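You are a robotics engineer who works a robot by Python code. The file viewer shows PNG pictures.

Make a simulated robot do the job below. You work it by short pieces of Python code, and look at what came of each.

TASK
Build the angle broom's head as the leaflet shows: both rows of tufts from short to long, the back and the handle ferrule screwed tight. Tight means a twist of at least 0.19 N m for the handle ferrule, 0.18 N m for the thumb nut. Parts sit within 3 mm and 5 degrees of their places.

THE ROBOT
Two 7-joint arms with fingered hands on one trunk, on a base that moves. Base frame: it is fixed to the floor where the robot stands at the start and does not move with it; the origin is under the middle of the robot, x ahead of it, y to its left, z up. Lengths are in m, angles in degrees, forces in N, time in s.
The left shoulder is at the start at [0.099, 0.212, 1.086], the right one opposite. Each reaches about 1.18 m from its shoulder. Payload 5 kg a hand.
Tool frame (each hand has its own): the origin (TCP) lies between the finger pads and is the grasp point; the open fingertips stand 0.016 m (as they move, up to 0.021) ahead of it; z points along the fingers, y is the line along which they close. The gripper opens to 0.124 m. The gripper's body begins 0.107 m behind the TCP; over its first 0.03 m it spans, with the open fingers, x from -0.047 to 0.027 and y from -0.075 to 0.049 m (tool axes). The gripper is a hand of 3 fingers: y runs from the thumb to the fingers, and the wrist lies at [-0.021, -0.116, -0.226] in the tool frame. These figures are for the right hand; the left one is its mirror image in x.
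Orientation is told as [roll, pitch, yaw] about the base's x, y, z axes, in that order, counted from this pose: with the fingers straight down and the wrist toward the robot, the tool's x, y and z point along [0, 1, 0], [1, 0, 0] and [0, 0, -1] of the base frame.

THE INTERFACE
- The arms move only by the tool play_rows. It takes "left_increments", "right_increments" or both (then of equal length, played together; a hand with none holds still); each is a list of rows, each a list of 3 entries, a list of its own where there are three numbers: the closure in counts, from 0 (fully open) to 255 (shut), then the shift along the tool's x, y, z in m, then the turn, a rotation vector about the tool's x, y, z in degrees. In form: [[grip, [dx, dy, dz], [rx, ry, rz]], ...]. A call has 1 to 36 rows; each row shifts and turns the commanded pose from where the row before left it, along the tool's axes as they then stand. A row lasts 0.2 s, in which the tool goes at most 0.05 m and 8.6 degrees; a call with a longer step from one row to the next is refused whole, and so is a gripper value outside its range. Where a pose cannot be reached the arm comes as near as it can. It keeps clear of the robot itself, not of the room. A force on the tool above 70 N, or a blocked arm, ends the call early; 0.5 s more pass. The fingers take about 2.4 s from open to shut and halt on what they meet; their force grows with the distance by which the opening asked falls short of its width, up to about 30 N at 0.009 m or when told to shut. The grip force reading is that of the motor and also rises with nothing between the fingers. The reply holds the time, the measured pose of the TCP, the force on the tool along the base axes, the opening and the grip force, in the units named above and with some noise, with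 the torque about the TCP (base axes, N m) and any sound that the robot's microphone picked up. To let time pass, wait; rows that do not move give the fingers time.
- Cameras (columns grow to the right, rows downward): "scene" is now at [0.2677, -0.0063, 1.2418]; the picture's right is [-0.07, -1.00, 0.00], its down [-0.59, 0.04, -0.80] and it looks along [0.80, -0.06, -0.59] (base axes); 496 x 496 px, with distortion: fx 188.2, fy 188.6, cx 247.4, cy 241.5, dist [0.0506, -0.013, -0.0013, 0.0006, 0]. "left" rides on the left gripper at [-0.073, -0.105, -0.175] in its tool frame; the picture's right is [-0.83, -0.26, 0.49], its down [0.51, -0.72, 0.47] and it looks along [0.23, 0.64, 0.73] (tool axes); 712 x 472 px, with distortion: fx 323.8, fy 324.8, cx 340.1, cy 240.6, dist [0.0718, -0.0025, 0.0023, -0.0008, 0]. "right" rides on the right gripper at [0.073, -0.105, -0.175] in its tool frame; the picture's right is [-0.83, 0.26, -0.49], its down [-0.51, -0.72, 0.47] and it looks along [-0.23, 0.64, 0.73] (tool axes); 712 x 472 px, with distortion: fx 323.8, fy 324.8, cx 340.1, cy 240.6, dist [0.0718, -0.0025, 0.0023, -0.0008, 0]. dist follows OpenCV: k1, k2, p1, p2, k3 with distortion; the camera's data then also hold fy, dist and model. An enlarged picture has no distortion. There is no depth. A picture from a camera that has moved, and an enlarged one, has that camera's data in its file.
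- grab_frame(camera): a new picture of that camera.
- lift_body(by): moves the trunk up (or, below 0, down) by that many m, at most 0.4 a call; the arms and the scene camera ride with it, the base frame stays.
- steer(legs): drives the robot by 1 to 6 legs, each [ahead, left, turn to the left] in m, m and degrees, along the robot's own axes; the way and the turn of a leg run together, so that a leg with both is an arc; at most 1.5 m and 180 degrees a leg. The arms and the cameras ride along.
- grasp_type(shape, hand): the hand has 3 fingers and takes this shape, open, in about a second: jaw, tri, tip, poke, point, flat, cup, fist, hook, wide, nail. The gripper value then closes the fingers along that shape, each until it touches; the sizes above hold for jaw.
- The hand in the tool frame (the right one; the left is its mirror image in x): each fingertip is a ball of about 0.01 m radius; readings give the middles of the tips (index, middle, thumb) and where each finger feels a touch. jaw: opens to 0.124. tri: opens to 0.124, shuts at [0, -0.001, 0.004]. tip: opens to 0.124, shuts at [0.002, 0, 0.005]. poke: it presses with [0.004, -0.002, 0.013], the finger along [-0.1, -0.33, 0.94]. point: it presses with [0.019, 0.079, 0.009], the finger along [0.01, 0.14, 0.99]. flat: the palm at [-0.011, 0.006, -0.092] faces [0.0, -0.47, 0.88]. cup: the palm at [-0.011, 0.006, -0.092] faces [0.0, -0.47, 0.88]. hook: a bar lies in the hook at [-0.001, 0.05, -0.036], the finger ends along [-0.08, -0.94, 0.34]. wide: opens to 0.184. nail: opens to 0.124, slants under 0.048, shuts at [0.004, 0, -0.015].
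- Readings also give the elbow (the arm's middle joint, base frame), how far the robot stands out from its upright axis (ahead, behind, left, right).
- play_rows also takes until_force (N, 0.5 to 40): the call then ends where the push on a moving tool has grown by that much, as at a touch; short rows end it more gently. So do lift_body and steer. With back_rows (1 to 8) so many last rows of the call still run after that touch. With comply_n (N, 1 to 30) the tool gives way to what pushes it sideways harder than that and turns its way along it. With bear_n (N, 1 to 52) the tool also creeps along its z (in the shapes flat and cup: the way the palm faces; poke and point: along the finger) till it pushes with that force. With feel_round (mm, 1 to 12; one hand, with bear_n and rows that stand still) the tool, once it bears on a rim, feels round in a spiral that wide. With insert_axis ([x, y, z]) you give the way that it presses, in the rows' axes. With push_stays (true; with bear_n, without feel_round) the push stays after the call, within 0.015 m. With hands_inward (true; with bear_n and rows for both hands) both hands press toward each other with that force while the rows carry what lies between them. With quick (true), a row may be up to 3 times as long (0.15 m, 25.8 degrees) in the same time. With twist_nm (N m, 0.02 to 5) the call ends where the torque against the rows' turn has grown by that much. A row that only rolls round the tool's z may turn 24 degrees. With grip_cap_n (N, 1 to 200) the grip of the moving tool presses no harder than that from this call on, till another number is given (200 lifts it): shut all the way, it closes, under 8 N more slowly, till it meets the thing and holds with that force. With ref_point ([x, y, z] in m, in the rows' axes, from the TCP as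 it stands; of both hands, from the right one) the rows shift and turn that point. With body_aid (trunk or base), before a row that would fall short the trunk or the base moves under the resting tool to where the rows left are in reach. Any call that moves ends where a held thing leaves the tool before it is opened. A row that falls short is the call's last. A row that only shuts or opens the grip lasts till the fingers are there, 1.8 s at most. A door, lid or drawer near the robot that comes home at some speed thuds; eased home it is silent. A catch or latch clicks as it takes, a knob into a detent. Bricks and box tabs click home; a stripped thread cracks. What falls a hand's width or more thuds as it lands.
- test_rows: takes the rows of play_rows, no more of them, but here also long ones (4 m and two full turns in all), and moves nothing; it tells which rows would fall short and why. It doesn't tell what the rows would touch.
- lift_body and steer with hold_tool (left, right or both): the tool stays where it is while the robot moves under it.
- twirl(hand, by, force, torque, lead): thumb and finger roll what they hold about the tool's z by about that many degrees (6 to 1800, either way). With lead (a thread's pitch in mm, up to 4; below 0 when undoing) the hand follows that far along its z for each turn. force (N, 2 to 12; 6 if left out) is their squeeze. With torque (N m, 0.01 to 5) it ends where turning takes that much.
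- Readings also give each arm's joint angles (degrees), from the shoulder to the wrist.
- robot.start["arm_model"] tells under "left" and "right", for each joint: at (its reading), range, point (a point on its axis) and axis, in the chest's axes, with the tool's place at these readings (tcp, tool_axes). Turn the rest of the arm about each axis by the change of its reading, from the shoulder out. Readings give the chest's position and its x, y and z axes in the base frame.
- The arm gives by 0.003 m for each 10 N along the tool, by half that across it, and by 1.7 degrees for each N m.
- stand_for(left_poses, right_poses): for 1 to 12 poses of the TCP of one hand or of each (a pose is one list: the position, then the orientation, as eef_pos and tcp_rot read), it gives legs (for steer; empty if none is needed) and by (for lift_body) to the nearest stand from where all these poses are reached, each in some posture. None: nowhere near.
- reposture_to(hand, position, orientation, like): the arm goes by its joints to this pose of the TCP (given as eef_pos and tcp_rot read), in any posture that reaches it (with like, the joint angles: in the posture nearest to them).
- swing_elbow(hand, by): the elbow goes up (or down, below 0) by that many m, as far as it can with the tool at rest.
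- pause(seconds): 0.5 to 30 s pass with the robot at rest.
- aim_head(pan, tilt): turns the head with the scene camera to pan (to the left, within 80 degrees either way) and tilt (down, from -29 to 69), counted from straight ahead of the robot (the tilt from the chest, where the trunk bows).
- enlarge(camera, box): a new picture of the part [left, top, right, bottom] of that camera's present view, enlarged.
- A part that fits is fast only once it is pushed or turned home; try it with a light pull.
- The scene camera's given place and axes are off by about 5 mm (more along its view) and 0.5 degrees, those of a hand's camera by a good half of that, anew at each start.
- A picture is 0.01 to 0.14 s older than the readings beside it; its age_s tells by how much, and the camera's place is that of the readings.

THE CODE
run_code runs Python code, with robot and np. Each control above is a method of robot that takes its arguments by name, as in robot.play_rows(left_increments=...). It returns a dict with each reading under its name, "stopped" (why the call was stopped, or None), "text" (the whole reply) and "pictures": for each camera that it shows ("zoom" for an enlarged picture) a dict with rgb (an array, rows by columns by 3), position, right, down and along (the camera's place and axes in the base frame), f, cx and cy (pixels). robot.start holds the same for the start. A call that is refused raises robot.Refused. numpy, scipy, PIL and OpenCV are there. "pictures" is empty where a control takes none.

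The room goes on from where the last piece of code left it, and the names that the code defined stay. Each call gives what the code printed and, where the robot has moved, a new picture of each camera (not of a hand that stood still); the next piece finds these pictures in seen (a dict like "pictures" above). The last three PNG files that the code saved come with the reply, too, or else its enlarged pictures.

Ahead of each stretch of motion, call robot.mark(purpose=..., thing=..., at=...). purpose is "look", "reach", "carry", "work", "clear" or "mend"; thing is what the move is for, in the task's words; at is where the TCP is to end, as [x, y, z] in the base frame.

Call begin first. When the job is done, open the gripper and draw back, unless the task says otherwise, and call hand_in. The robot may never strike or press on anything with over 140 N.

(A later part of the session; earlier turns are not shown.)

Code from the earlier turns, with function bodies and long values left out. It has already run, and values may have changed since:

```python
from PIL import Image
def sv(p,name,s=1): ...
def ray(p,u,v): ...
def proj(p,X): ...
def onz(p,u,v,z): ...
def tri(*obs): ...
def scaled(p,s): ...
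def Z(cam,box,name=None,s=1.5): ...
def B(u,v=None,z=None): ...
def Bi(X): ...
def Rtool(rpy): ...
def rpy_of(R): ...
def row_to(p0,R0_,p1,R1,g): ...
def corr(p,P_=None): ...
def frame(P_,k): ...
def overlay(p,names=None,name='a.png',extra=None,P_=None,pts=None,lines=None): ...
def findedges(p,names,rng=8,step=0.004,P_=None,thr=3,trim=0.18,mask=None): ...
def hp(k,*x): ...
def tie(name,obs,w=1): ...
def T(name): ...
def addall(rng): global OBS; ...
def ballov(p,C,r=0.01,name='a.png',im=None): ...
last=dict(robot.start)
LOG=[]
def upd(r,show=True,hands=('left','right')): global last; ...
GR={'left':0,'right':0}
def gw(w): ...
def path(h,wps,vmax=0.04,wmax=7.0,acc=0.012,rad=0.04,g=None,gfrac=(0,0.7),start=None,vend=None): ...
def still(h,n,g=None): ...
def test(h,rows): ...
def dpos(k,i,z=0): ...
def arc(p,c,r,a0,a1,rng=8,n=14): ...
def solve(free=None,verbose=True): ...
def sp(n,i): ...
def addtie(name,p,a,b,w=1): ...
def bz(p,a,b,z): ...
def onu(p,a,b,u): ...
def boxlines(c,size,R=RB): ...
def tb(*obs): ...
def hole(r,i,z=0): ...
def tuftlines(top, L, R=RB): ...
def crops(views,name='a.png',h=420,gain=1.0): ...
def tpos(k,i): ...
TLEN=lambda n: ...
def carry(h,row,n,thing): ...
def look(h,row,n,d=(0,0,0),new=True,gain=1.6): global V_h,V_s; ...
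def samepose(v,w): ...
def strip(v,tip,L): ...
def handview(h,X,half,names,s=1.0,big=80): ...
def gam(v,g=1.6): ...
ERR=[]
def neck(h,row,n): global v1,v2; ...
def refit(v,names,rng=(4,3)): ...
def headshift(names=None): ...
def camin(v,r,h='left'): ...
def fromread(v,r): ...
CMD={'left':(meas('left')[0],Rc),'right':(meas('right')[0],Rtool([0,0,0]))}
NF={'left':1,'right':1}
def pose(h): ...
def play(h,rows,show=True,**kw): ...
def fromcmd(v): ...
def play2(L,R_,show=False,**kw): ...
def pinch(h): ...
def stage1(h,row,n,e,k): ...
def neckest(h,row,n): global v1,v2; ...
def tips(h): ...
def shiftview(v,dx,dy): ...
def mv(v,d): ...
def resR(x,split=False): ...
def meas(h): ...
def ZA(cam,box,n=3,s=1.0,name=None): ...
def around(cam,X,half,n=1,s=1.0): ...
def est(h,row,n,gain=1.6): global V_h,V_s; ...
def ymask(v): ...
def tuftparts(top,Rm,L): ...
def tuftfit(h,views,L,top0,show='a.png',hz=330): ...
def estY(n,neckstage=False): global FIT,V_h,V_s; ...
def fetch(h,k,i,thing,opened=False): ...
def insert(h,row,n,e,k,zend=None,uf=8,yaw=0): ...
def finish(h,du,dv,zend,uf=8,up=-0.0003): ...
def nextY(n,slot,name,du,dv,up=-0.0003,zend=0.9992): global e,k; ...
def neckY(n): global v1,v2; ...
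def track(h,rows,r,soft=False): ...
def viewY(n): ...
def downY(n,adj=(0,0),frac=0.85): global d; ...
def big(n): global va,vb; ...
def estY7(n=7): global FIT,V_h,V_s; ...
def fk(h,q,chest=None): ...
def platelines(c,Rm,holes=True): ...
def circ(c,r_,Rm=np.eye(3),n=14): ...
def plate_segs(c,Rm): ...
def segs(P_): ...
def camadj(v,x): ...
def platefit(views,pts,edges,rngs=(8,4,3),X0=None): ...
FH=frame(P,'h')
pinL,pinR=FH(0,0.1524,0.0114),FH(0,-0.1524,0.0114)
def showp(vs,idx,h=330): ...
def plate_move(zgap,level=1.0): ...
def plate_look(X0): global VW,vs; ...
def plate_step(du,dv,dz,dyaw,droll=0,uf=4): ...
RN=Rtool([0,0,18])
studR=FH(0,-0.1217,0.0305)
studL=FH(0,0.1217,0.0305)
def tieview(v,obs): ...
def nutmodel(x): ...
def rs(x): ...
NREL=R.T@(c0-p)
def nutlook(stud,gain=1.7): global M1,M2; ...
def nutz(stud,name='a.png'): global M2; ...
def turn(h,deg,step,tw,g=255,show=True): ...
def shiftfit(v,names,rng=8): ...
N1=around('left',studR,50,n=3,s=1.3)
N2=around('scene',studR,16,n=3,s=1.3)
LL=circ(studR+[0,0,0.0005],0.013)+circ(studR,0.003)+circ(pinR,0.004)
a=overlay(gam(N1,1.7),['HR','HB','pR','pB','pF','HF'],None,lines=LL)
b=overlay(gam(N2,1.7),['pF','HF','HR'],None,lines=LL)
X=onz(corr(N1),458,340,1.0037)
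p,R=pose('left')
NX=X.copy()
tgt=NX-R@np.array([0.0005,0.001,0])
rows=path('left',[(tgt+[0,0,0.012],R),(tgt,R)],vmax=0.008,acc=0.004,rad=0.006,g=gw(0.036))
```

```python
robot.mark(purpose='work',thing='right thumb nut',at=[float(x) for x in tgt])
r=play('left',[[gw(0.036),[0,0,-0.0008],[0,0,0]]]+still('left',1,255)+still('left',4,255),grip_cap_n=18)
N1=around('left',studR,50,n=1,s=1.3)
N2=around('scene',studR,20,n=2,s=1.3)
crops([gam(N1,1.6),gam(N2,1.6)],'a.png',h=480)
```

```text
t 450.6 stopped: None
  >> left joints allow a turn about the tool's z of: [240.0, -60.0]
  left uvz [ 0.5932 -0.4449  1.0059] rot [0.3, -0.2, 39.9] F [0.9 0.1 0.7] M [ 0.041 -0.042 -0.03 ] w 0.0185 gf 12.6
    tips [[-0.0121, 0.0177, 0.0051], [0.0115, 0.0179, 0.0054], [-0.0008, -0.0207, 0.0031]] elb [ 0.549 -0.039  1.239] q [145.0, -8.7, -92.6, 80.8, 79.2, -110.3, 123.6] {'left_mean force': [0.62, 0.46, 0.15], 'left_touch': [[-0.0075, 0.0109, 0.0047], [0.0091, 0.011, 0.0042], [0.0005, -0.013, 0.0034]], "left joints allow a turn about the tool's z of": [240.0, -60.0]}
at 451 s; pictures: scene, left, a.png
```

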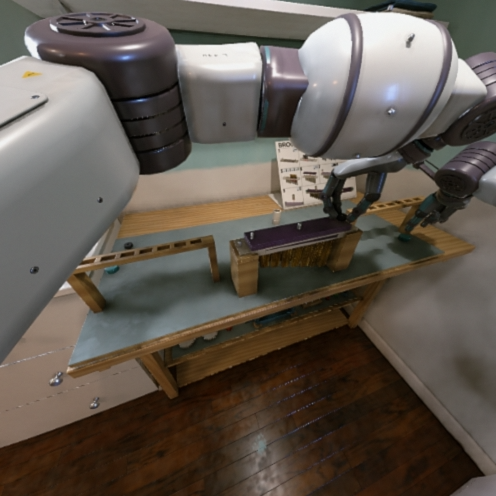

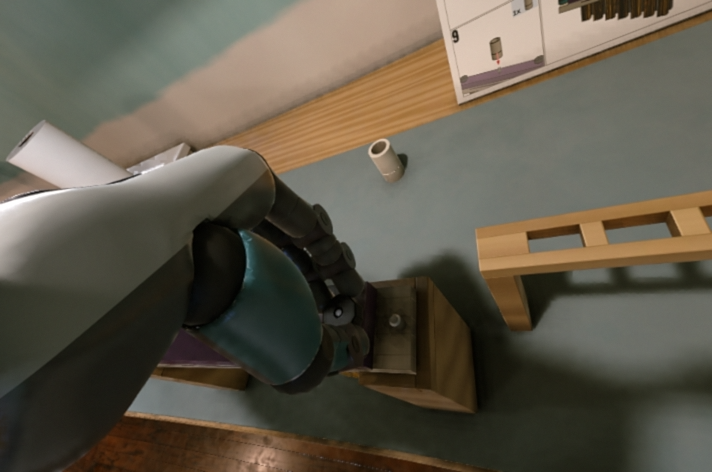

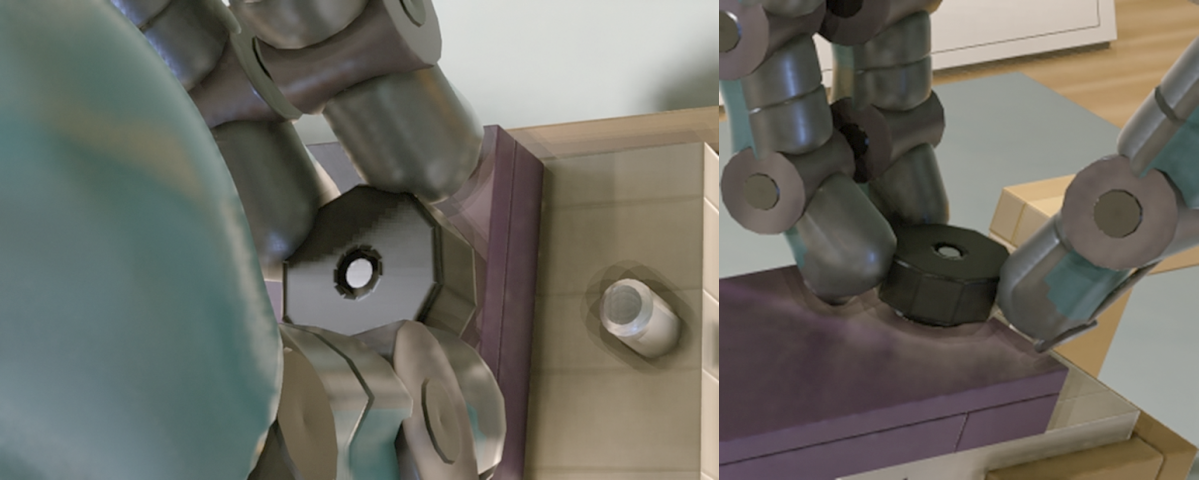

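```python
r=turn('left',90,4,0.25)
print(r['text'])
N1=around('left',studR,50,n=1,s=1.3)
N2=around('scene',studR,20,n=2,s=1.3)
crops([gam(N1,1.6),gam(N2,1.6)],'a.png',h=480)
```

```text
turned 31.2 stopped in row 9 (left hand): the torque grew by the amount asked; the commanded pose is now the measured one | M [0.02, -0.04, 0.22] F [-0.2, 2.8, 0.8] gf 18.1 tips [[-0.013, 0.0158, 0.0048], [-0.0022, -0.0195, 0.0023]] touch [[-0.008, 0.0112, 0.0049], [0.0077, 0.0105, 0.0045], [-0.0021, -0.011, 0.0038]] elb [0.58 0.02 1.24] []
t: 453.5
left_eef_pos: [0.6862, -0.2772, 1.0049]
left_tcp_rot: [0.5, -0.6, 8.7]
left_wrist_force: [-0.2, 2.8, 0.8]
left_moment: [0.02, -0.04, 0.22]
left_grip_width: 0.0155
left_finger_force: 18.1
left_shape: tri
left_fingertips: [[-0.013, 0.0158, 0.0048], [0.0128, 0.0153, 0.0042], [-0.0022, -0.0195, 0.0023]]
left_touch: [[-0.008, 0.0112, 0.0049], [0.0077, 0.0105, 0.0045], [-0.0021, -0.011, 0.0038]]
left_joint angles: [144.8, -1.1, -91.9, 92.0, 71.9, -94.7, 100.2]
left_elbow: [0.5528, 0.168, 1.242]
right_eef_pos: [0.7801, -0.6046, 0.8979]
right_tcp_rot: [15.1, -0.3, -75.0]
right_wrist_force: [0.3, -0.3, -0.4]
right_moment: [0.0, 0.02, 0.03]
right_grip_width: 0.043
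right_finger_force: 0.1
right_shape: tip
right_fingertips: [[0.0013, 0.0321, 0.0055], [-0.0135, -0.0033, -0.0571], [0.0, -0.034, 0.0034]]
right_joint angles: [106.3, 73.5, -63.2, 99.7, 46.6, -90.7, 101.3]
right_elbow: [0.2604, -0.6605, 1.0489]
left joints allow a turn about the tool's z of: [210.0, -90.0]
trunk travel left (down, up): [-0.277, 0.287]
robot x, y, heading: [-0.0005, -0.0006, 0.0]
stands out: [0.803, 0.297, 0.279, 0.744]
chest position: [0.0824, 0.0002, 1.0995]
chest axes: [[0.8082, 0.0, -0.5889], [-0.0001, 1.0, -0.0001], [0.5889, 0.0001, 0.8082]]
head pan, tilt: [-4.0, 36.4]
stopped in row 9 (left hand): the torque grew by the amount asked; the commanded pose is now the measured one
at 453 s; pictures: scene, left, a.png
```

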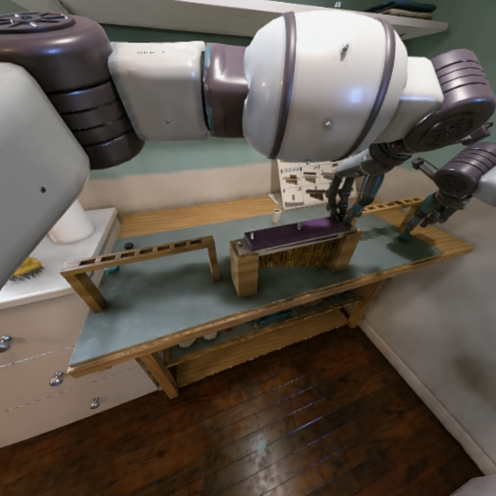

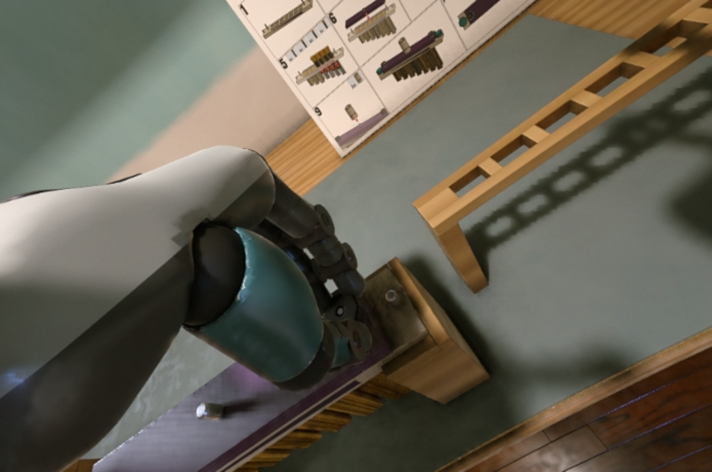

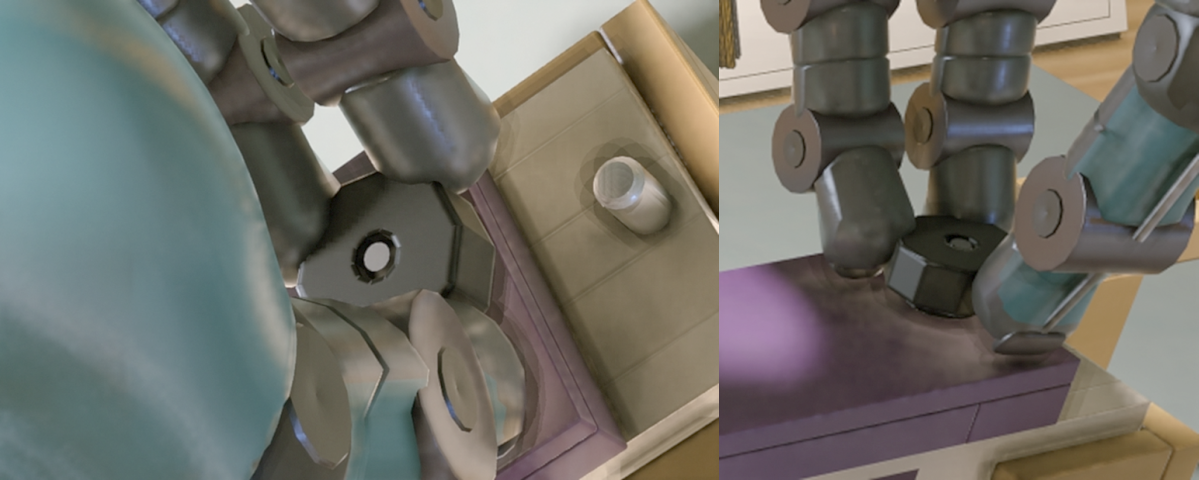

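```python
Ms=np.array([l['left_moment'] for l in LOG if np.linalg.norm(l['left_wrist_force'])<1.5]);print(len(Ms),Ms.mean(0),Ms.std(0),Ms[-12:,2])
o=[]
for i in range(3):
    r=robot.pause(seconds=0.5);upd(r,False);o.append(r['left_moment'])
print(np.array(o),r['left_wrist_force'],r['left_touch'],[l for l in r['text'].split('\n') if 'mean' in l])
```

```text
115 [-0.0021  0.0005  0.002 ] [0.0205 0.0217 0.019 ] [ 0.01 -0.02  0.03 -0.02  0.04 -0.02  0.02 -0.02 -0.03  0.05 -0.01 -0.03]
[[-0.03 -0.02  0.26]
 [-0.01 -0.04  0.26]
 [ 0.01 -0.03  0.27]] [-1.4, 2.7, -0.3] [[-0.0079, 0.0102, 0.0048], [0.0079, 0.0105, 0.005], [0.0, -0.011, 0.0037]] ['left_mean force: [-1.43, 2.47, 0.03]', 'right_mean force: [-0.03, -0.25, -0.11]']
at 455 s; pictures: scene
```

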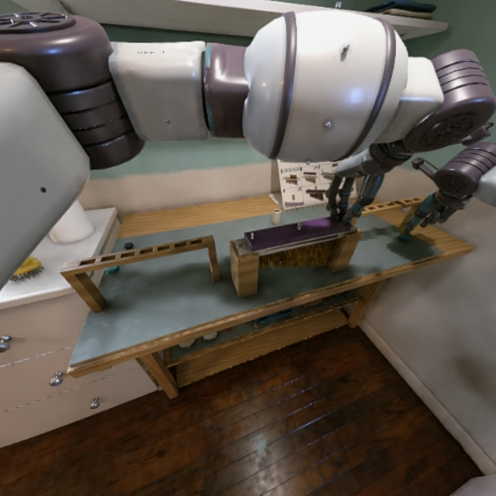

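```python
CMD['left']=meas('left');NF['left']=1
p,R=pose('left');NL=T('nutL');print(Bi(NL))
hovN=np.r_[NL[:2],0.895]
robot.mark(purpose='clear',thing='right thumb nut',at=[float(x) for x in p+[0,0,0.05]])
r=play('left',still('left',1,gw(0.036)),show=True,grip_cap_n=10)
p,R=pose('left')
robot.mark(purpose='reach',thing='left thumb nut',at=[float(x) for x in hovN])
rows=path('left',[(p+[0,0,0.065],R),(B(0.80,-0.10,1.07),Rtool([0,0,15])),(hovN+B(0,0,0.10),RN),(hovN,RN)],vmax=0.045,acc=0.01,rad=[0.035,0.1,0.06],g=gw(0.07),gfrac=(0.2,0.9))
print(len(rows),test('left',rows))
```

```text
[0.8759 0.1379 0.8487]
t 456.4 stopped: None
  >> left joints allow a turn about the tool's z of: [210.0, -90.0]
  left uvz [ 0.5917 -0.4461  1.0041] rot [0.4, -0.5, 8.4] F [ 0.2  0.9 -0.8] M [ 0.019 -0.005 -0.01 ] w 0.0377 gf 0.0
    tips [[-0.0117, 0.0285, 0.005], [0.0135, 0.0275, 0.0045], [0.0003, -0.0287, 0.003]] elb [0.577 0.019 1.242] q [144.8, -1.0, -91.9, 92.0, 71.9, -94.5, 99.9] {'left_mean force': [-0.54, 1.6, -0.31], "left joints allow a turn about the tool's z of": [210.0, -90.0]}
23 every row is in reach
left fingertips at the last pose, as now bent (base frame): [[0.845, 0.353, 0.888], [0.838, 0.377, 0.889], [0.787, 0.348, 0.89]]
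at 456 s; pictures: scene, left
```

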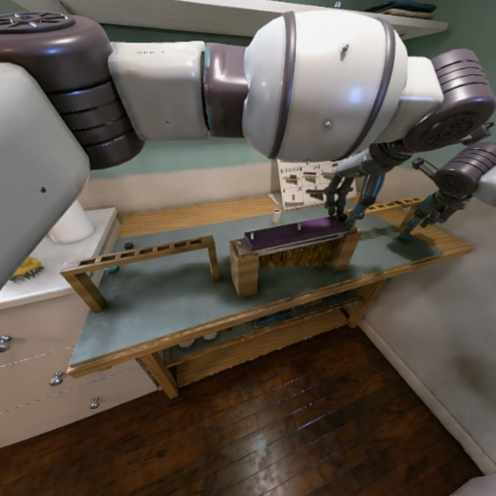

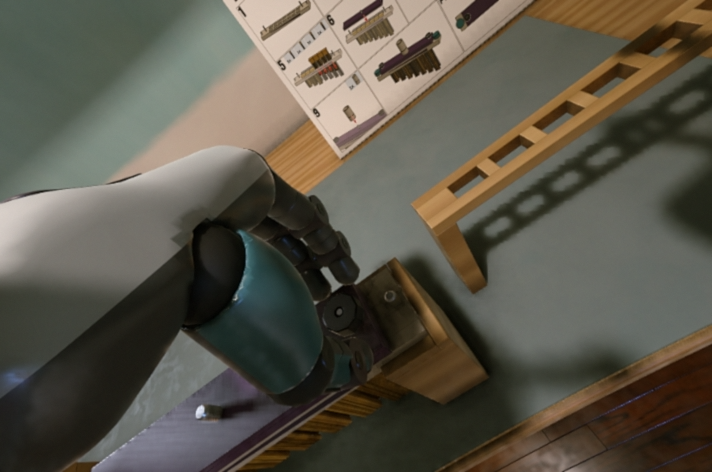

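```python
r=play('left',rows)
r=robot.grasp_type(shape='tip',hand='left');upd(r,True,('left',));GR['left']=0
N1=around('left',NL,60,n=2,s=1.2)
N2=around('scene',NL,22,n=2,s=1.2)
LL=circ(NL,0.013)+circ(NL,0.003)
crops([overlay(gam(N1,1.6),[],None,lines=LL),overlay(gam(N2,1.6),[],None,lines=LL)],'a.png',h=480)
print(N1['rgb'].shape,N2['rgb'].shape)
```

```text
t 461.4 stopped: None
  >> left joints allow a turn about the tool's z of: [210.0, -130.0]
  left uvz [0.8791 0.1334 0.8928] rot [-0.1, 0.4, 17.3] F [ 0.5 -0.3 -0.4] M [ 0.009 -0.044  0.01 ] w 0.0691 gf 0.0
    tips [[-0.0115, 0.0442, 0.0051], [0.0121, 0.0449, 0.0052], [0.0011, -0.0461, 0.0031]] elb [0.5   0.506 1.12 ] q [135.0, 62.2, -97.3, 105.5, 61.2, -72.3, 65.8] {"left joints allow a turn about the tool's z of": [210.0, -130.0]}
t 462.3 stopped: None
  left uvz [0.879  0.1336 0.8931] rot [0.0, 0.3, 17.3] F [-0.4 -0.4 -0.6] M [0.022 0.004 0.02 ] w 0.1161 gf 0.1
    tips [[-0.0011, 0.0699, 0.0031], [0.0132, -0.0028, -0.0538], [0.0, -0.0727, 0.002]] elb [0.5   0.506 1.12 ] q [135.0, 62.2, -97.3, 105.5, 61.2, -72.3, 65.8] {}
(570, 854, 3) (595, 595, 3)
at 464 s; pictures: scene, left, a.png
```

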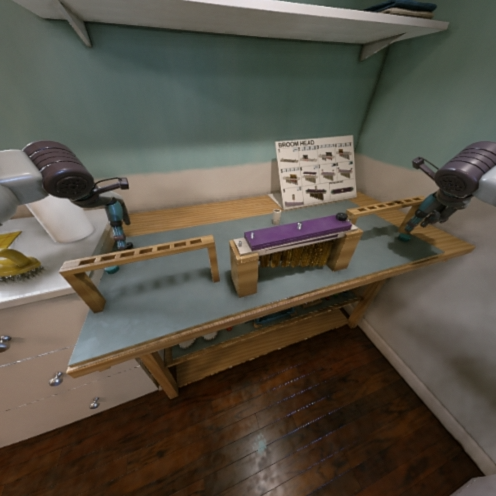

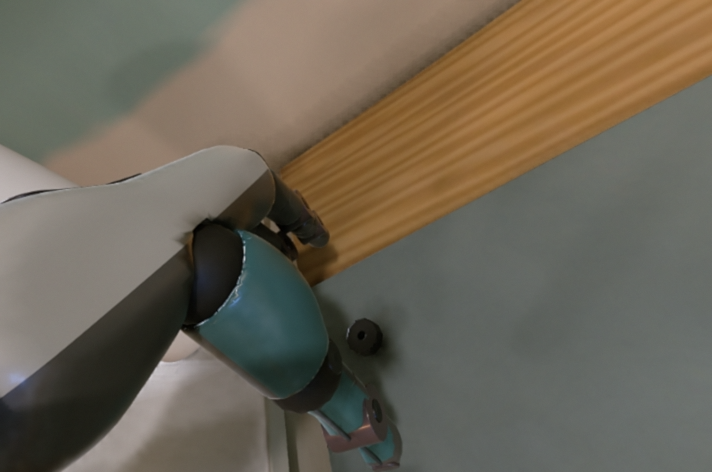

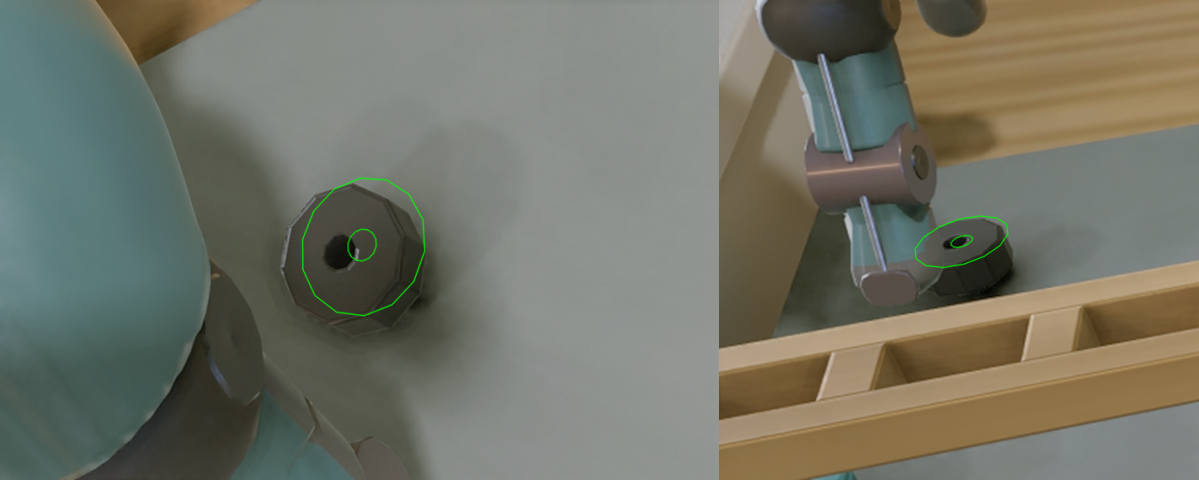

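```python
k=570/480
X=onz(corr(N1),340*k,252*k,0.8487);p,R=pose('left');print(Bi(X),Bi(p),R.T@(X-p),ERR[-2:])
gN=X-R@NREL;gN[2]=0.8505+0.0003
robot.mark(purpose='reach',thing='left thumb nut',at=[float(x) for x in gN])
rows=path('left',[(gN+[0,0,0.02],R),(gN+[0,0,0.007],R)],vmax=0.005,acc=0.003,rad=0.01,g=gw(0.042),gfrac=(0,0.95))
print(len(rows),test('left',rows))
r=play('left',rows+still('left',2,gw(0.042)),until_force=3)
N1=around('left',X,45,n=2,s=1.2)
N2=around('scene',NL,22,n=2,s=1.2)
p,R=pose('left');c=p+R@NREL;c[2]=0.8487
LL=circ(c,0.013)+circ(c,0.003)
crops([overlay(gam(N1,1.6),[],None,lines=LL),overlay(gam(N2,1.6),[],None,lines=LL)],'a.png',h=480)
print(N1['rgb'].shape,N2['rgb'].shape)
```

```text
[0.8764 0.1425 0.8487] [0.878  0.1364 0.8939] [ 0.0062 -0.0013  0.0452] [(456.4, 'l', (0.5, -0.8, -0.6)), (461.4, 'l', (4.1, -3.0, -2.2))]
9 every row is in reach
left fingertips at the last pose, as now bent (base frame): [[0.881, 0.383, 0.853], [0.804, 0.373, 0.914], [0.744, 0.339, 0.855]]
t 467.0 stopped: None
  >> left joints allow a turn about the tool's z of: [210.0, -120.0]
  left uvz [0.8798 0.1387 0.8572] rot [-0.2, 0.2, 17.8] F [-0.   0.3  0.1] M [-0.026  0.017 -0.01 ] w 0.0401 gf 0.0
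    tips [[-0.0016, 0.0295, 0.0047], [0.0132, -0.0046, -0.0568], [0.0001, -0.0313, 0.0033]] elb [0.496 0.51  1.109] q [133.7, 62.7, -99.4, 105.9, 58.9, -69.7, 67.8] {'left_mean force': [-0.17, -0.02, 0.0], "left joints allow a turn about the tool's z of": [210.0, -120.0]}
(570, 854, 3) (595, 595, 3)
at 467 s; pictures: scene, left, a.png
```

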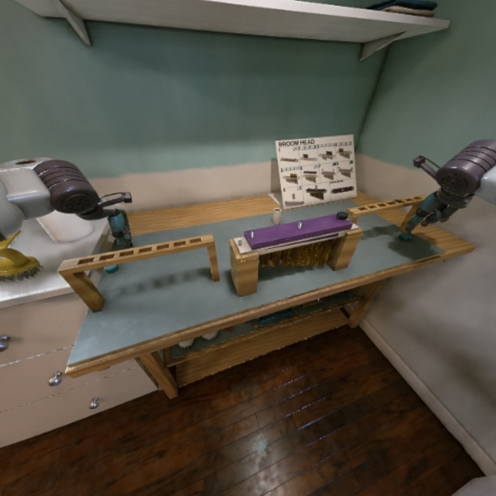

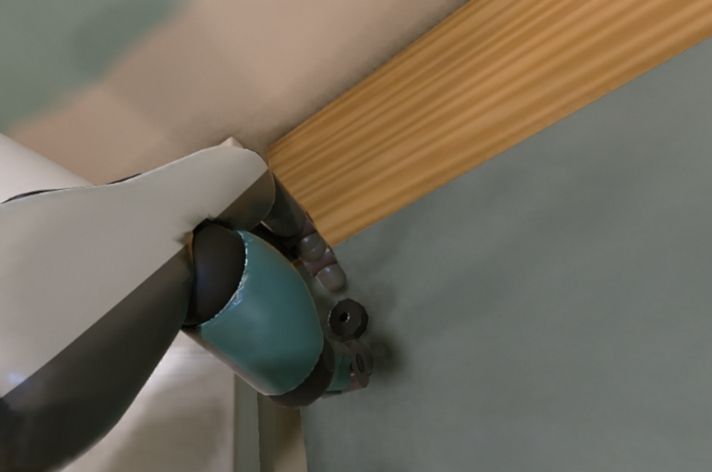

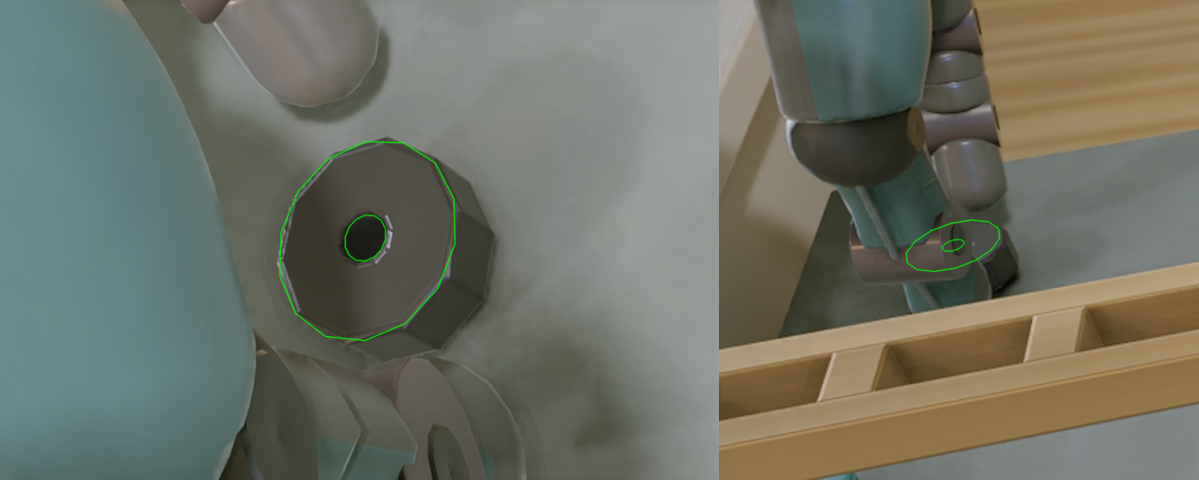

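```python
p,R=pose('left');c=onz(corr(N1),366*k,240*k,0.8487)
for a,b in [(385,139),(328,155),(290,205),(279,265),(297,315),(405,327),(449,277),(432,158)]:
    d=R.T@(onz(corr(N1),a*k,b*k,0.8487)-c);print((a,b),round(np.degrees(np.arctan2(d[0],d[1])),1),round(np.degrees(np.arctan2(d[0],d[1]))%36,1),np.linalg.norm(d).round(4))
print(R.T@(c-p),Bi(p))
```

```text
(385, 139) -30.0 6.0 0.0134
(328, 155) 6.9 6.9 0.0138
(290, 205) 41.9 5.9 0.0133
(279, 265) 77.2 5.2 0.013
(297, 315) 111.0 3.0 0.0129
(405, 327) -173.0 7.0 0.013
(449, 277) -137.5 6.5 0.0134
(432, 158) -64.4 7.6 0.0133
[ 0.0003 -0.0018  0.0089] [0.8789 0.1416 0.8576]
at 467 s; pictures: none, as the robot has not moved
```

```python
R2=Rtool([0,0,6.5]);gN=c-R2@NREL;gN[2]=p[2]-0.0066
rows=path('left',[(gN,R2)],vmax=0.003,wmax=4,acc=0.003,g=gw(0.034))
print(len(rows))
r=play('left',rows+still('left',1,gw(0.034)),until_force=3,show=False);print(r['stopped'],r.get('left_touch'),r['left_wrist_force'],Bi(r['left_eef_pos']))
if not r['stopped']:
    r=play('left',still('left',4,255),grip_cap_n=10)
N1=around('left',X,45,n=2,s=1.2)
p,R=pose('left');c=p+R@NREL
LL=circ(c,0.013)+circ(c,0.003)
crops([overlay(gam(N1,1.6),[],None,lines=LL)],'a.png',h=480)
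```

```text
4
None None [0.0, 0.2, 0.4] [0.8792 0.1385 0.8499]
t 470.3 stopped: None
  >> left joints allow a turn about the tool's z of: [200.0, -140.0]
  left uvz [0.8791 0.1382 0.8499] rot [-0.5, 0.1, 6.0] F [-0.   0.7 -0.4] M [ 0.03   0.033 -0.02 ] w 0.022 gf 10.4
    tips [[-0.0034, 0.0177, 0.0049], [0.0135, -0.0035, -0.0701], [-0.0005, -0.0222, 0.0024]] elb [0.486 0.518 1.103] q [132.4, 64.6, -98.6, 105.1, 62.5, -62.0, 54.8] {'left_mean force': [0.04, -0.16, 0.2], 'left_touch': [[-0.0015, 0.0108, 0.0035], None, [-0.0011, -0.0134, 0.0022]], "left joints allow a turn about the tool's z of": [200.0, -140.0]}
at 470 s; pictures: scene, left, a.png
```

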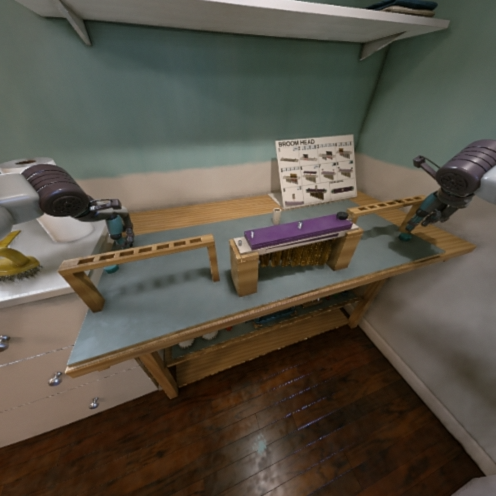

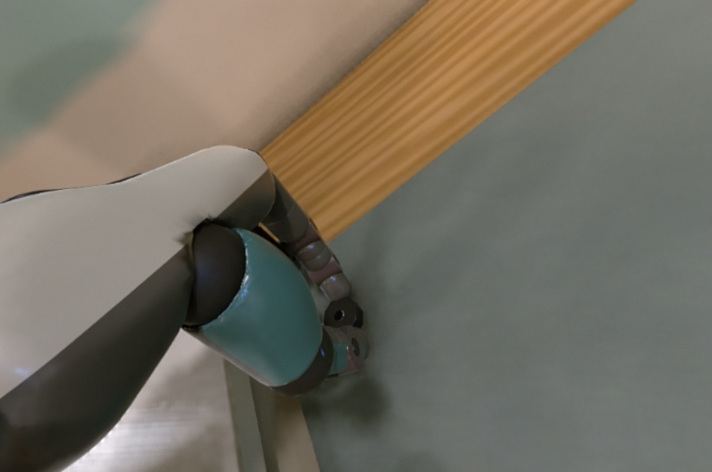

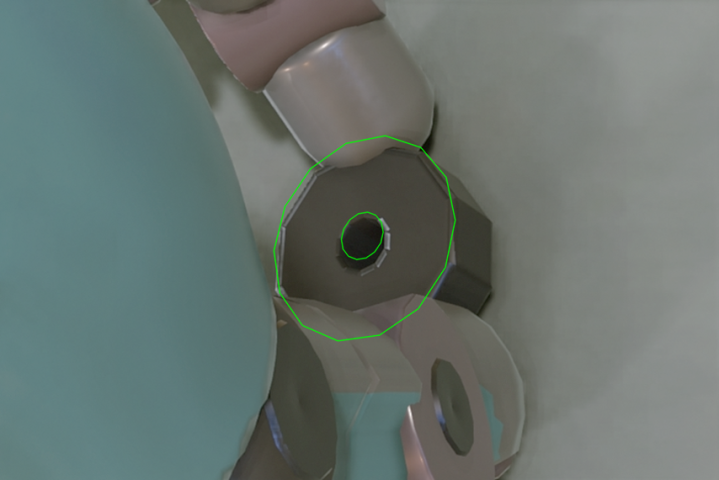

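```python
p,R=pose('left');c=onz(corr(N1),364*k,244*k,p[2]-0.0018);NREL=R.T@(c-p);print(NREL)
hv=studL+[0,0,0.0145+0.0065]-RN@NREL+B(-0.002,0,0)
robot.mark(purpose='carry',thing='left thumb nut',at=[float(x) for x in hv])
rows=path('left',[(p+B(-0.02,-0.02,0.16),R),(B(0.70,-0.10,1.075),RN),(hv+[0,0,0.04],RN),(hv,RN)],vmax=0.04,acc=0.008,rad=[0.09,0.06,0.03],vend=0.002)
print(len(rows),test('left',rows))
r=play('left',rows+still('left',2))
nutlook(studL)
```

```text
[ 0.0005 -0.0025  0.0018]
21 every row is in reach
left fingertips at the last pose, as now bent (base frame): [[0.643, -0.041, 1.022], [0.618, -0.032, 1.097], [0.604, -0.05, 1.024]]
t 475.1 stopped: None
  >> left joints allow a turn about the tool's z of: [260.0, -80.0]
  left uvz [ 0.5921 -0.2046  1.0271] rot [-0.4, 0.2, 17.3] F [ 0.   0.5 -0.3] M [ 0.017 -0.015 -0.01 ] w 0.0221 gf 10.1
    tips [[-0.0038, 0.0193, 0.0054], [0.0131, -0.0028, -0.0708], [-0.0006, -0.0208, 0.0028]] elb [0.593 0.241 1.26 ] q [149.7, 25.6, -91.0, 120.8, 78.4, -100.2, 109.5] {'left_mean force': [-0.13, 0.32, -0.16], 'left_touch': [[-0.0025, 0.0122, 0.0053], None, [-0.0011, -0.0129, 0.0027]], "left joints allow a turn about the tool's z of": [260.0, -80.0]}
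at 475 s; pictures: scene, left, a.png
```

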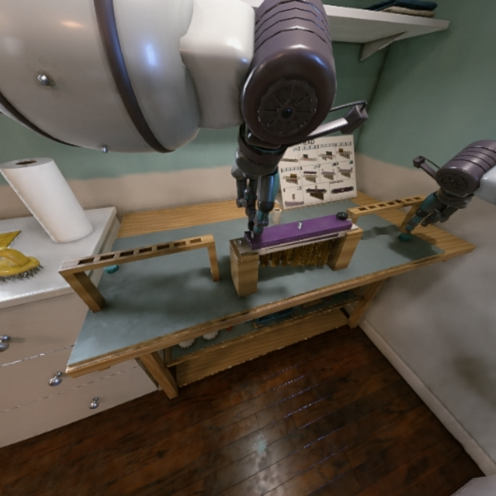

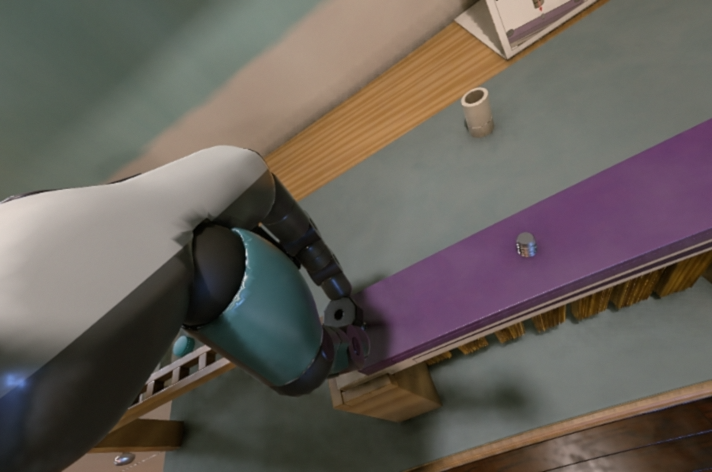

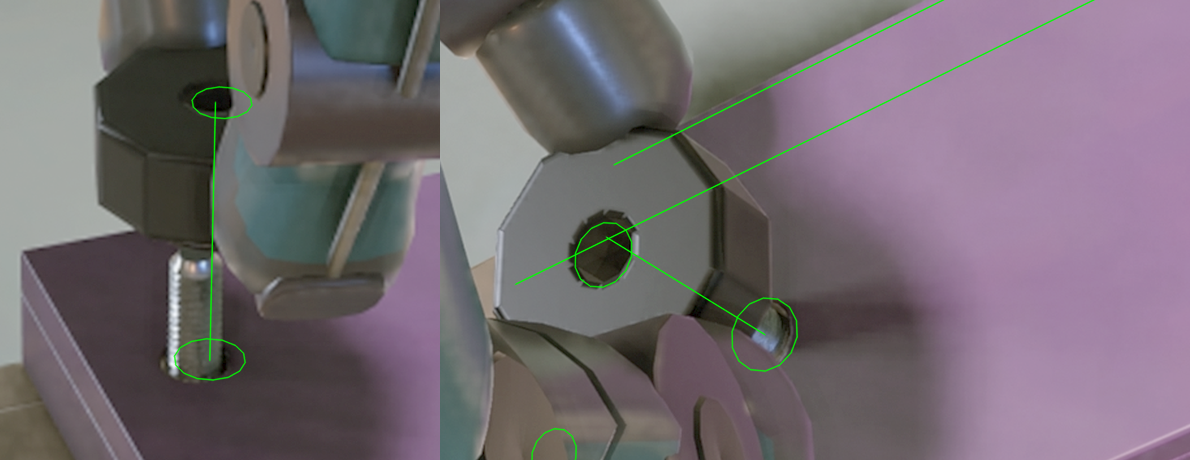

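```python
sb=studL-[0,0,0.0138]
M3=ZA('left',[250,180,600,412],n=2,s=1.2)
CS=FH(0,0,0.0167)
LL=circ(CS,0.005)+circ(CS+[0,0,0.015],0.005)+circ(sb,0.004)
sv(overlay(gam(M3,1.5),['HB','HF','HL','pB','pF','pL'],None,lines=LL),'b.png')
sv(gam(M1,1.7)['rgb'][250:520,330:620],'c.png',3)
a=tieview(M1,[(sb,(767-440+150,336+80))]);b=tieview(M2,[(sb,(195+120,364+100))])
print(tb((a,603-440+150,249+80),(b,210+120,97+100)),Bi(studL),Bi(pose('left')[0]))
```

```text
left shift [0.3 0.2 0.2] res 0.0
scene shift [-0.2 -1.6  0.5] res 0.0
(array([ 0.5916, -0.2036,  1.0256]), [0.0, 0.0]) [ 0.5937 -0.2033  1.0032] [ 0.594  -0.2035  1.0263]
at 475 s; pictures: b.png, c.png
```

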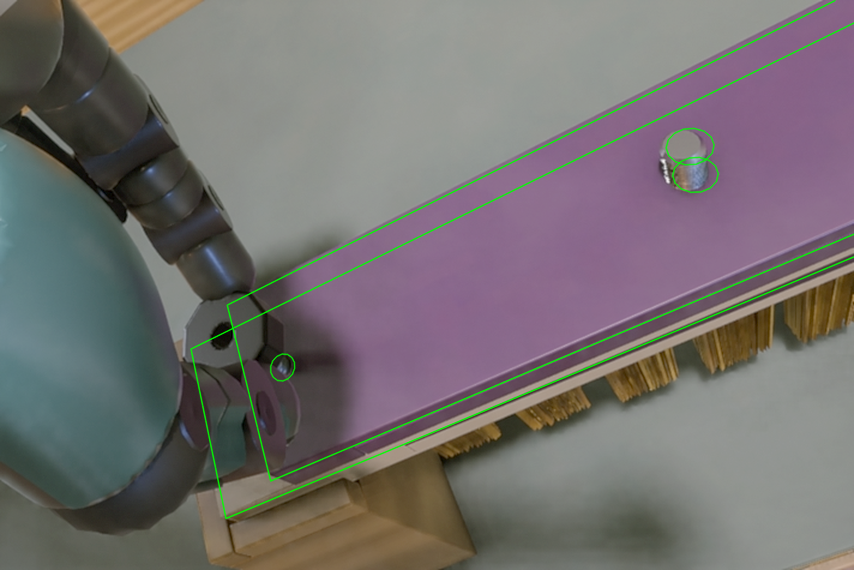

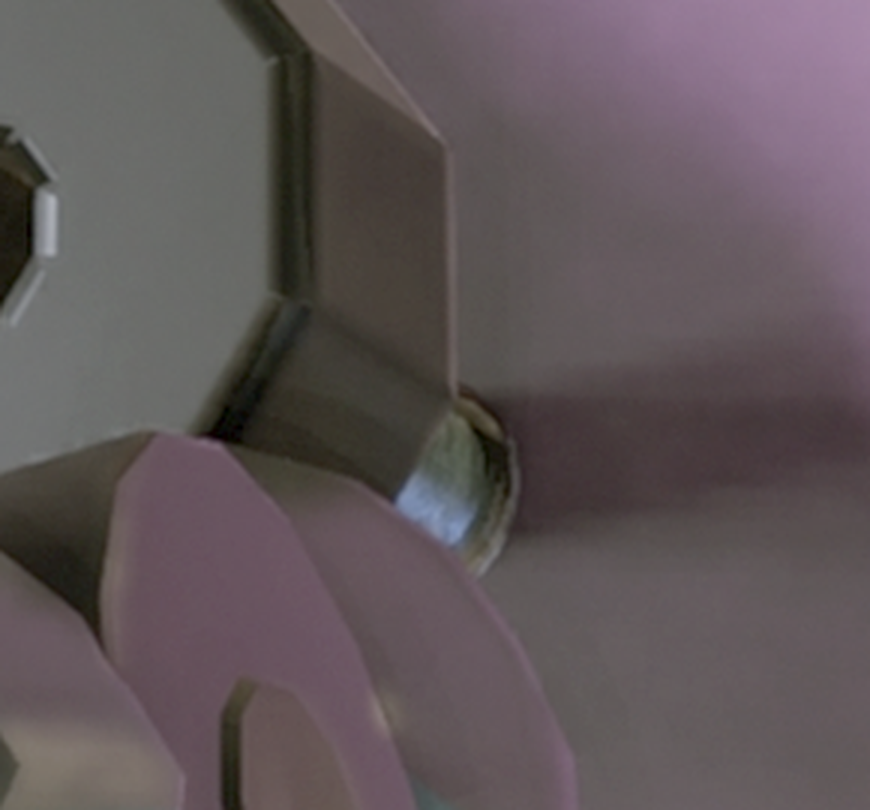

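```python
a=tieview(M1,[(sb,(473,411))])
print(tb((a,603-440+150,249+80),(b,210+120,97+100)))
for z in (1.024,1.025,1.026,1.027): print(z,(bz(a,313,329,z)-Bi(studL))[:2]*1000,(bz(b,330,197,z)-Bi(studL))[:2]*1000)
sv(gam(M2,1.8)['rgb'][130:530,180:580],'c.png',2)
print(Bi(corr(M1)['position']),Bi(corr(M2)['position']))
```

```text
left shift [-0.3  0.  -0.1] res 0.0
(array([ 0.5912, -0.2037,  1.0256]), [0.3, 0.3])
1.024 [-1.8747  0.1942] [ 0.3241 -1.2478]
1.025 [-2.4337 -0.2698] [-1.1994 -0.6675]
1.026 [-2.9927 -0.7338] [-2.723  -0.0872]
1.027 [-3.5517 -1.1978] [-4.2465  0.4931]
[ 0.4934 -0.2851  1.2007] [ 0.2657 -0.0778  1.2392]
at 475 s; pictures: c.png
```

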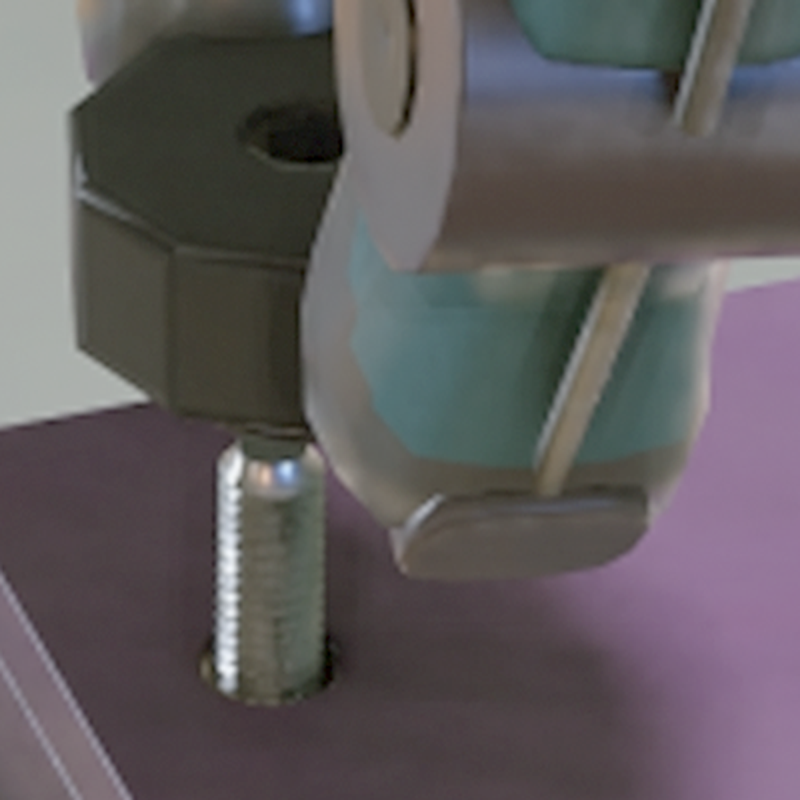

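```python
p,R=pose('left');q=p+B(0.0021,0.0003,0)
robot.mark(purpose='carry',thing='left thumb nut',at=[float(x) for x in q-[0,0,0.018]])
rows=path('left',[(q-[0,0,0.004],R),(q-[0,0,0.020],R)],vmax=0.002,acc=0.002,rad=0.002)
print(len(rows))
r=play('left',rows,until_force=2.5)
nutlook(studL)
```

```text
12
t 478.0 stopped: stopped in row 12 (left hand): the force on the tool changed by as much as was asked; the commanded pose now lies on the row's line, as far along as the tool got
  >> left joints allow a turn about the tool's z of: [260.0, -80.0]
  >> stopped in row 12 (left hand): the force on the tool changed by as much as was asked; the commanded pose now lies on the row's line, as far along as the tool got
  left uvz [ 0.5961 -0.203   1.0092] rot [-0.3, 0.2, 17.9] F [0.2 0.1 0.7] M [-0.02  -0.036 -0.01 ] w 0.0221 gf 10.0
    tips [[-0.0038, 0.0193, 0.0054], [0.0131, -0.0028, -0.0708], [-0.0006, -0.0208, 0.0028]] elb [0.597 0.242 1.253] q [148.4, 25.6, -91.9, 121.3, 76.8, -100.1, 110.6] {'left_touch': [[-0.0027, 0.0116, 0.0052], None, [-0.0006, -0.0135, 0.0032]], "left joints allow a turn about the tool's z of": [260.0, -80.0]}
at 478 s; pictures: scene, left, a.png
```

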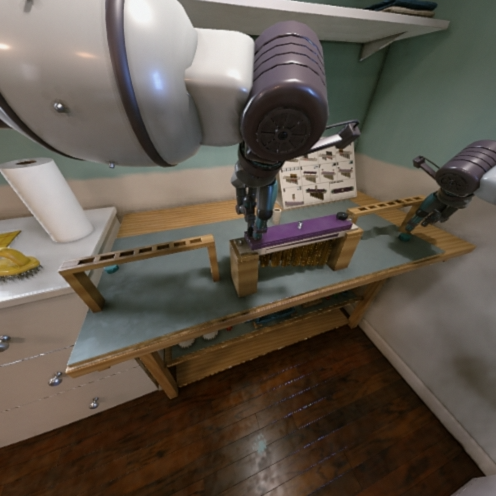

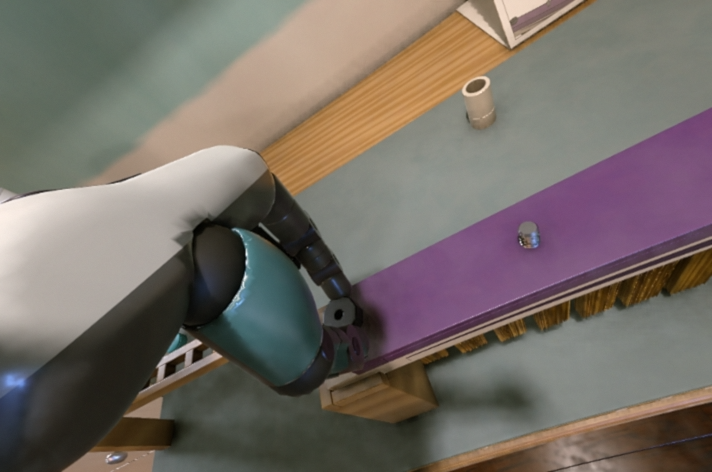

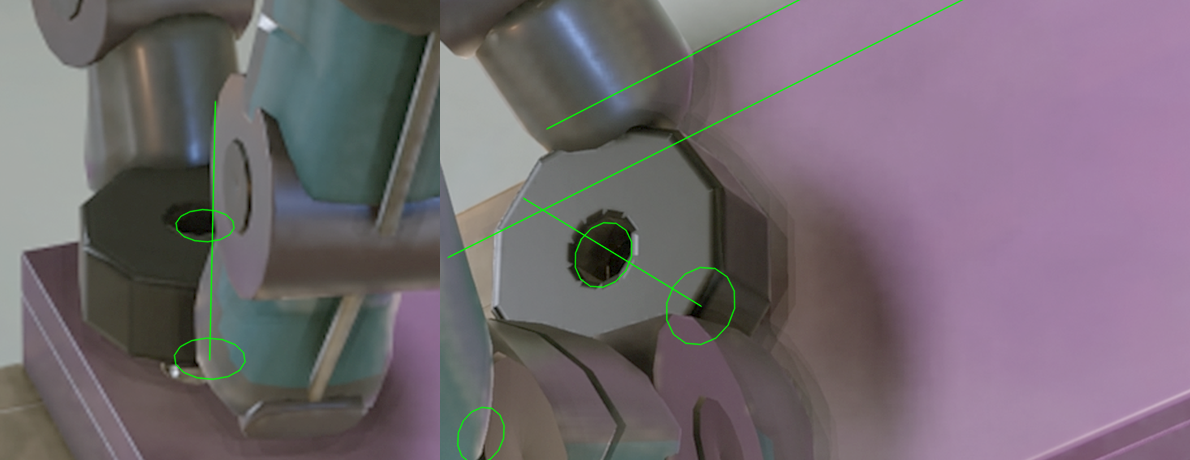

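```python
for l in LOG:
    if 330<l['t']<448 :
        ex=[x for x in l['text'].split('\n') if not x.startswith(('t:','left_','right_','trunk travel','robot x','stands out','chest','head pan','left joints','right joints'))]
        print(l['t'],Bi(l['left_eef_pos']),l['left_tcp_rot'],l['left_wrist_force'],l['left_moment'],l['left_grip_width'],ex)
```

```text
345.6 [ 0.5934 -0.4499  1.0082] [2.5, 0.8, 18.1] [0.9, -0.8, -0.3] [-0.03, 0.02, -0.02] 0.0304 ['fingers rolled: 358.0', 'strokes: 11']
426.8 [ 0.5841 -0.438   1.0139] [-2.4, 0.2, -133.4] [0.4, 0.2, -0.3] [0.01, 0.02, 0.02] 0.0277 ['fingers rolled: 929.0', 'strokes: 25', 'stopped: it turns too hard, or the strokes slip, at about 0.07 N m']
431.0 [ 0.5922 -0.4478  1.0322] [0.1, 0.3, 39.9] [0.7, -0.1, 0.6] [-0.04, -0.01, -0.02] 0.0385 []
432.5 [ 0.5923 -0.4491  1.0046] [0.1, 0.3, 39.9] [0.3, -0.6, 2.0] [0.05, -0.06, -0.03] 0.0382 []
434.6 [ 0.5924 -0.4496  1.0038] [0.0, 0.1, 40.0] [-1.1, -4.9, -0.3] [-0.08, 0.12, -0.04] 0.0196 []
438.7 [ 0.5822 -0.4561  1.0073] [-0.5, 0.6, 3.9] [-7.9, -6.6, 1.6] [-0.04, 0.06, 0.03] 0.0002 ['stopped in row 14 (left hand): the held thing left the tool; the commanded pose is now the measured one']
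441.0 [ 0.581  -0.457   1.0067] [-0.5, 0.7, 3.8] [0.3, -0.3, 0.3] [0.04, 0.0, -0.03] 0.0461 []
443.4 [ 0.5966 -0.4467  1.0291] [0.2, 0.0, 40.0] [0.0, 1.5, 0.1] [0.01, 0.03, -0.02] 0.0461 []
444.3 [ 0.5965 -0.4467  1.029 ] [0.2, -0.1, 39.9] [0.3, 0.8, 0.3] [0.0, 0.02, 0.05] 0.1175 []
446.5 [ 0.5965 -0.4466  1.029 ] [0.2, -0.1, 39.9] [0.2, -0.1, 0.1] [0.02, 0.05, -0.01] 0.0429 []
at 478 s; pictures: none, as the robot has not moved
```

```python
for l in LOG:
    if 305<l['t']<346 :
        ex=[x for x in l['text'].split('\n') if not x.startswith(('t:','left_','right_','trunk travel','robot x','stands out','chest','head pan','left joints','right joints'))]
        print(l['t'],Bi(l['left_eef_pos']),l['left_tcp_rot'],l['left_wrist_force'],l['left_moment'],l['left_grip_width'],ex)
```

```text
308.0 [ 0.8763 -0.278   0.891 ] [-0.2, 0.4, 18.1] [-0.6, -1.0, 0.5] [-0.03, -0.02, -0.01] 0.0769 []
308.9 [ 0.8762 -0.278   0.8912] [-0.2, 0.4, 18.1] [-0.7, 0.4, -0.5] [0.01, -0.02, 0.01] 0.1232 []
311.4 [ 0.8737 -0.2781  0.849 ] [-0.2, 0.4, 18.1] [-0.4, -1.0, 0.0] [0.01, 0.0, 0.01] 0.0435 []
313.1 [ 0.8737 -0.2781  0.8491] [-0.2, 0.4, 18.1] [-0.7, 0.0, 0.8] [-0.02, 0.02, -0.02] 0.0222 []
317.5 [ 0.5975 -0.4487  1.0232] [-0.2, 0.4, 18.1] [0.1, -1.1, -0.6] [-0.04, -0.01, 0.03] 0.0222 []
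318.9 [ 0.5921 -0.4487  1.0199] [2.4, 0.8, 18.2] [-0.8, 0.4, 0.5] [-0.01, 0.01, -0.02] 0.0222 []
321.3 [ 0.5935 -0.4494  1.0128] [2.4, 0.8, 18.2] [-1.1, 0.4, 0.8] [0.01, 0.01, 0.04] 0.0222 []
323.2 [ 0.5932 -0.4486  1.009 ] [2.3, 0.8, 18.3] [1.8, -0.2, 0.5] [-0.02, -0.03, 0.0] 0.0222 ["stopped in row 7 (left hand): the force on the tool changed by as much as was asked; the commanded pose now lies on the row's line, as far along as the tool got"]
345.6 [ 0.5934 -0.4499  1.0082] [2.5, 0.8, 18.1] [0.9, -0.8, -0.3] [-0.03, 0.02, -0.02] 0.0304 ['fingers rolled: 358.0', 'strokes: 11']
at 478 s; pictures: none, as the robot has not moved
```

```python
nutz(studL,'b.png')
robot.mark(purpose='work',thing='left thumb nut',at=[float(x) for x in pose('left')[0]-[0,0,0.004]])
r=robot.twirl(hand='left',by=720,force=6,lead=1.1);upd(r,True,('left',))
nutz(studL,'c.png')
sv(np.hstack([np.array(Image.open('b.png')),np.array(Image.open('c.png'))]),'a.png')
```

```text
t 517.9 stopped: None
  >> fingers rolled: 718.0
  >> strokes: 20
  left uvz [ 0.5941 -0.2039  1.0079] rot [-0.3, 0.3, 17.9] F [-0.   0.2  0.5] M [0.003 0.01  0.   ] w 0.0325 gf 0.0
    tips [[-0.0023, 0.0225, 0.0054], [0.0133, -0.0032, -0.062], [-0.0005, -0.0251, 0.0032]] elb [0.597 0.241 1.249] q [148.2, 25.7, -92.0, 121.4, 76.6, -100.0, 110.7] {}
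at 518 s; pictures: scene, left, b.png, c.png, a.png
```

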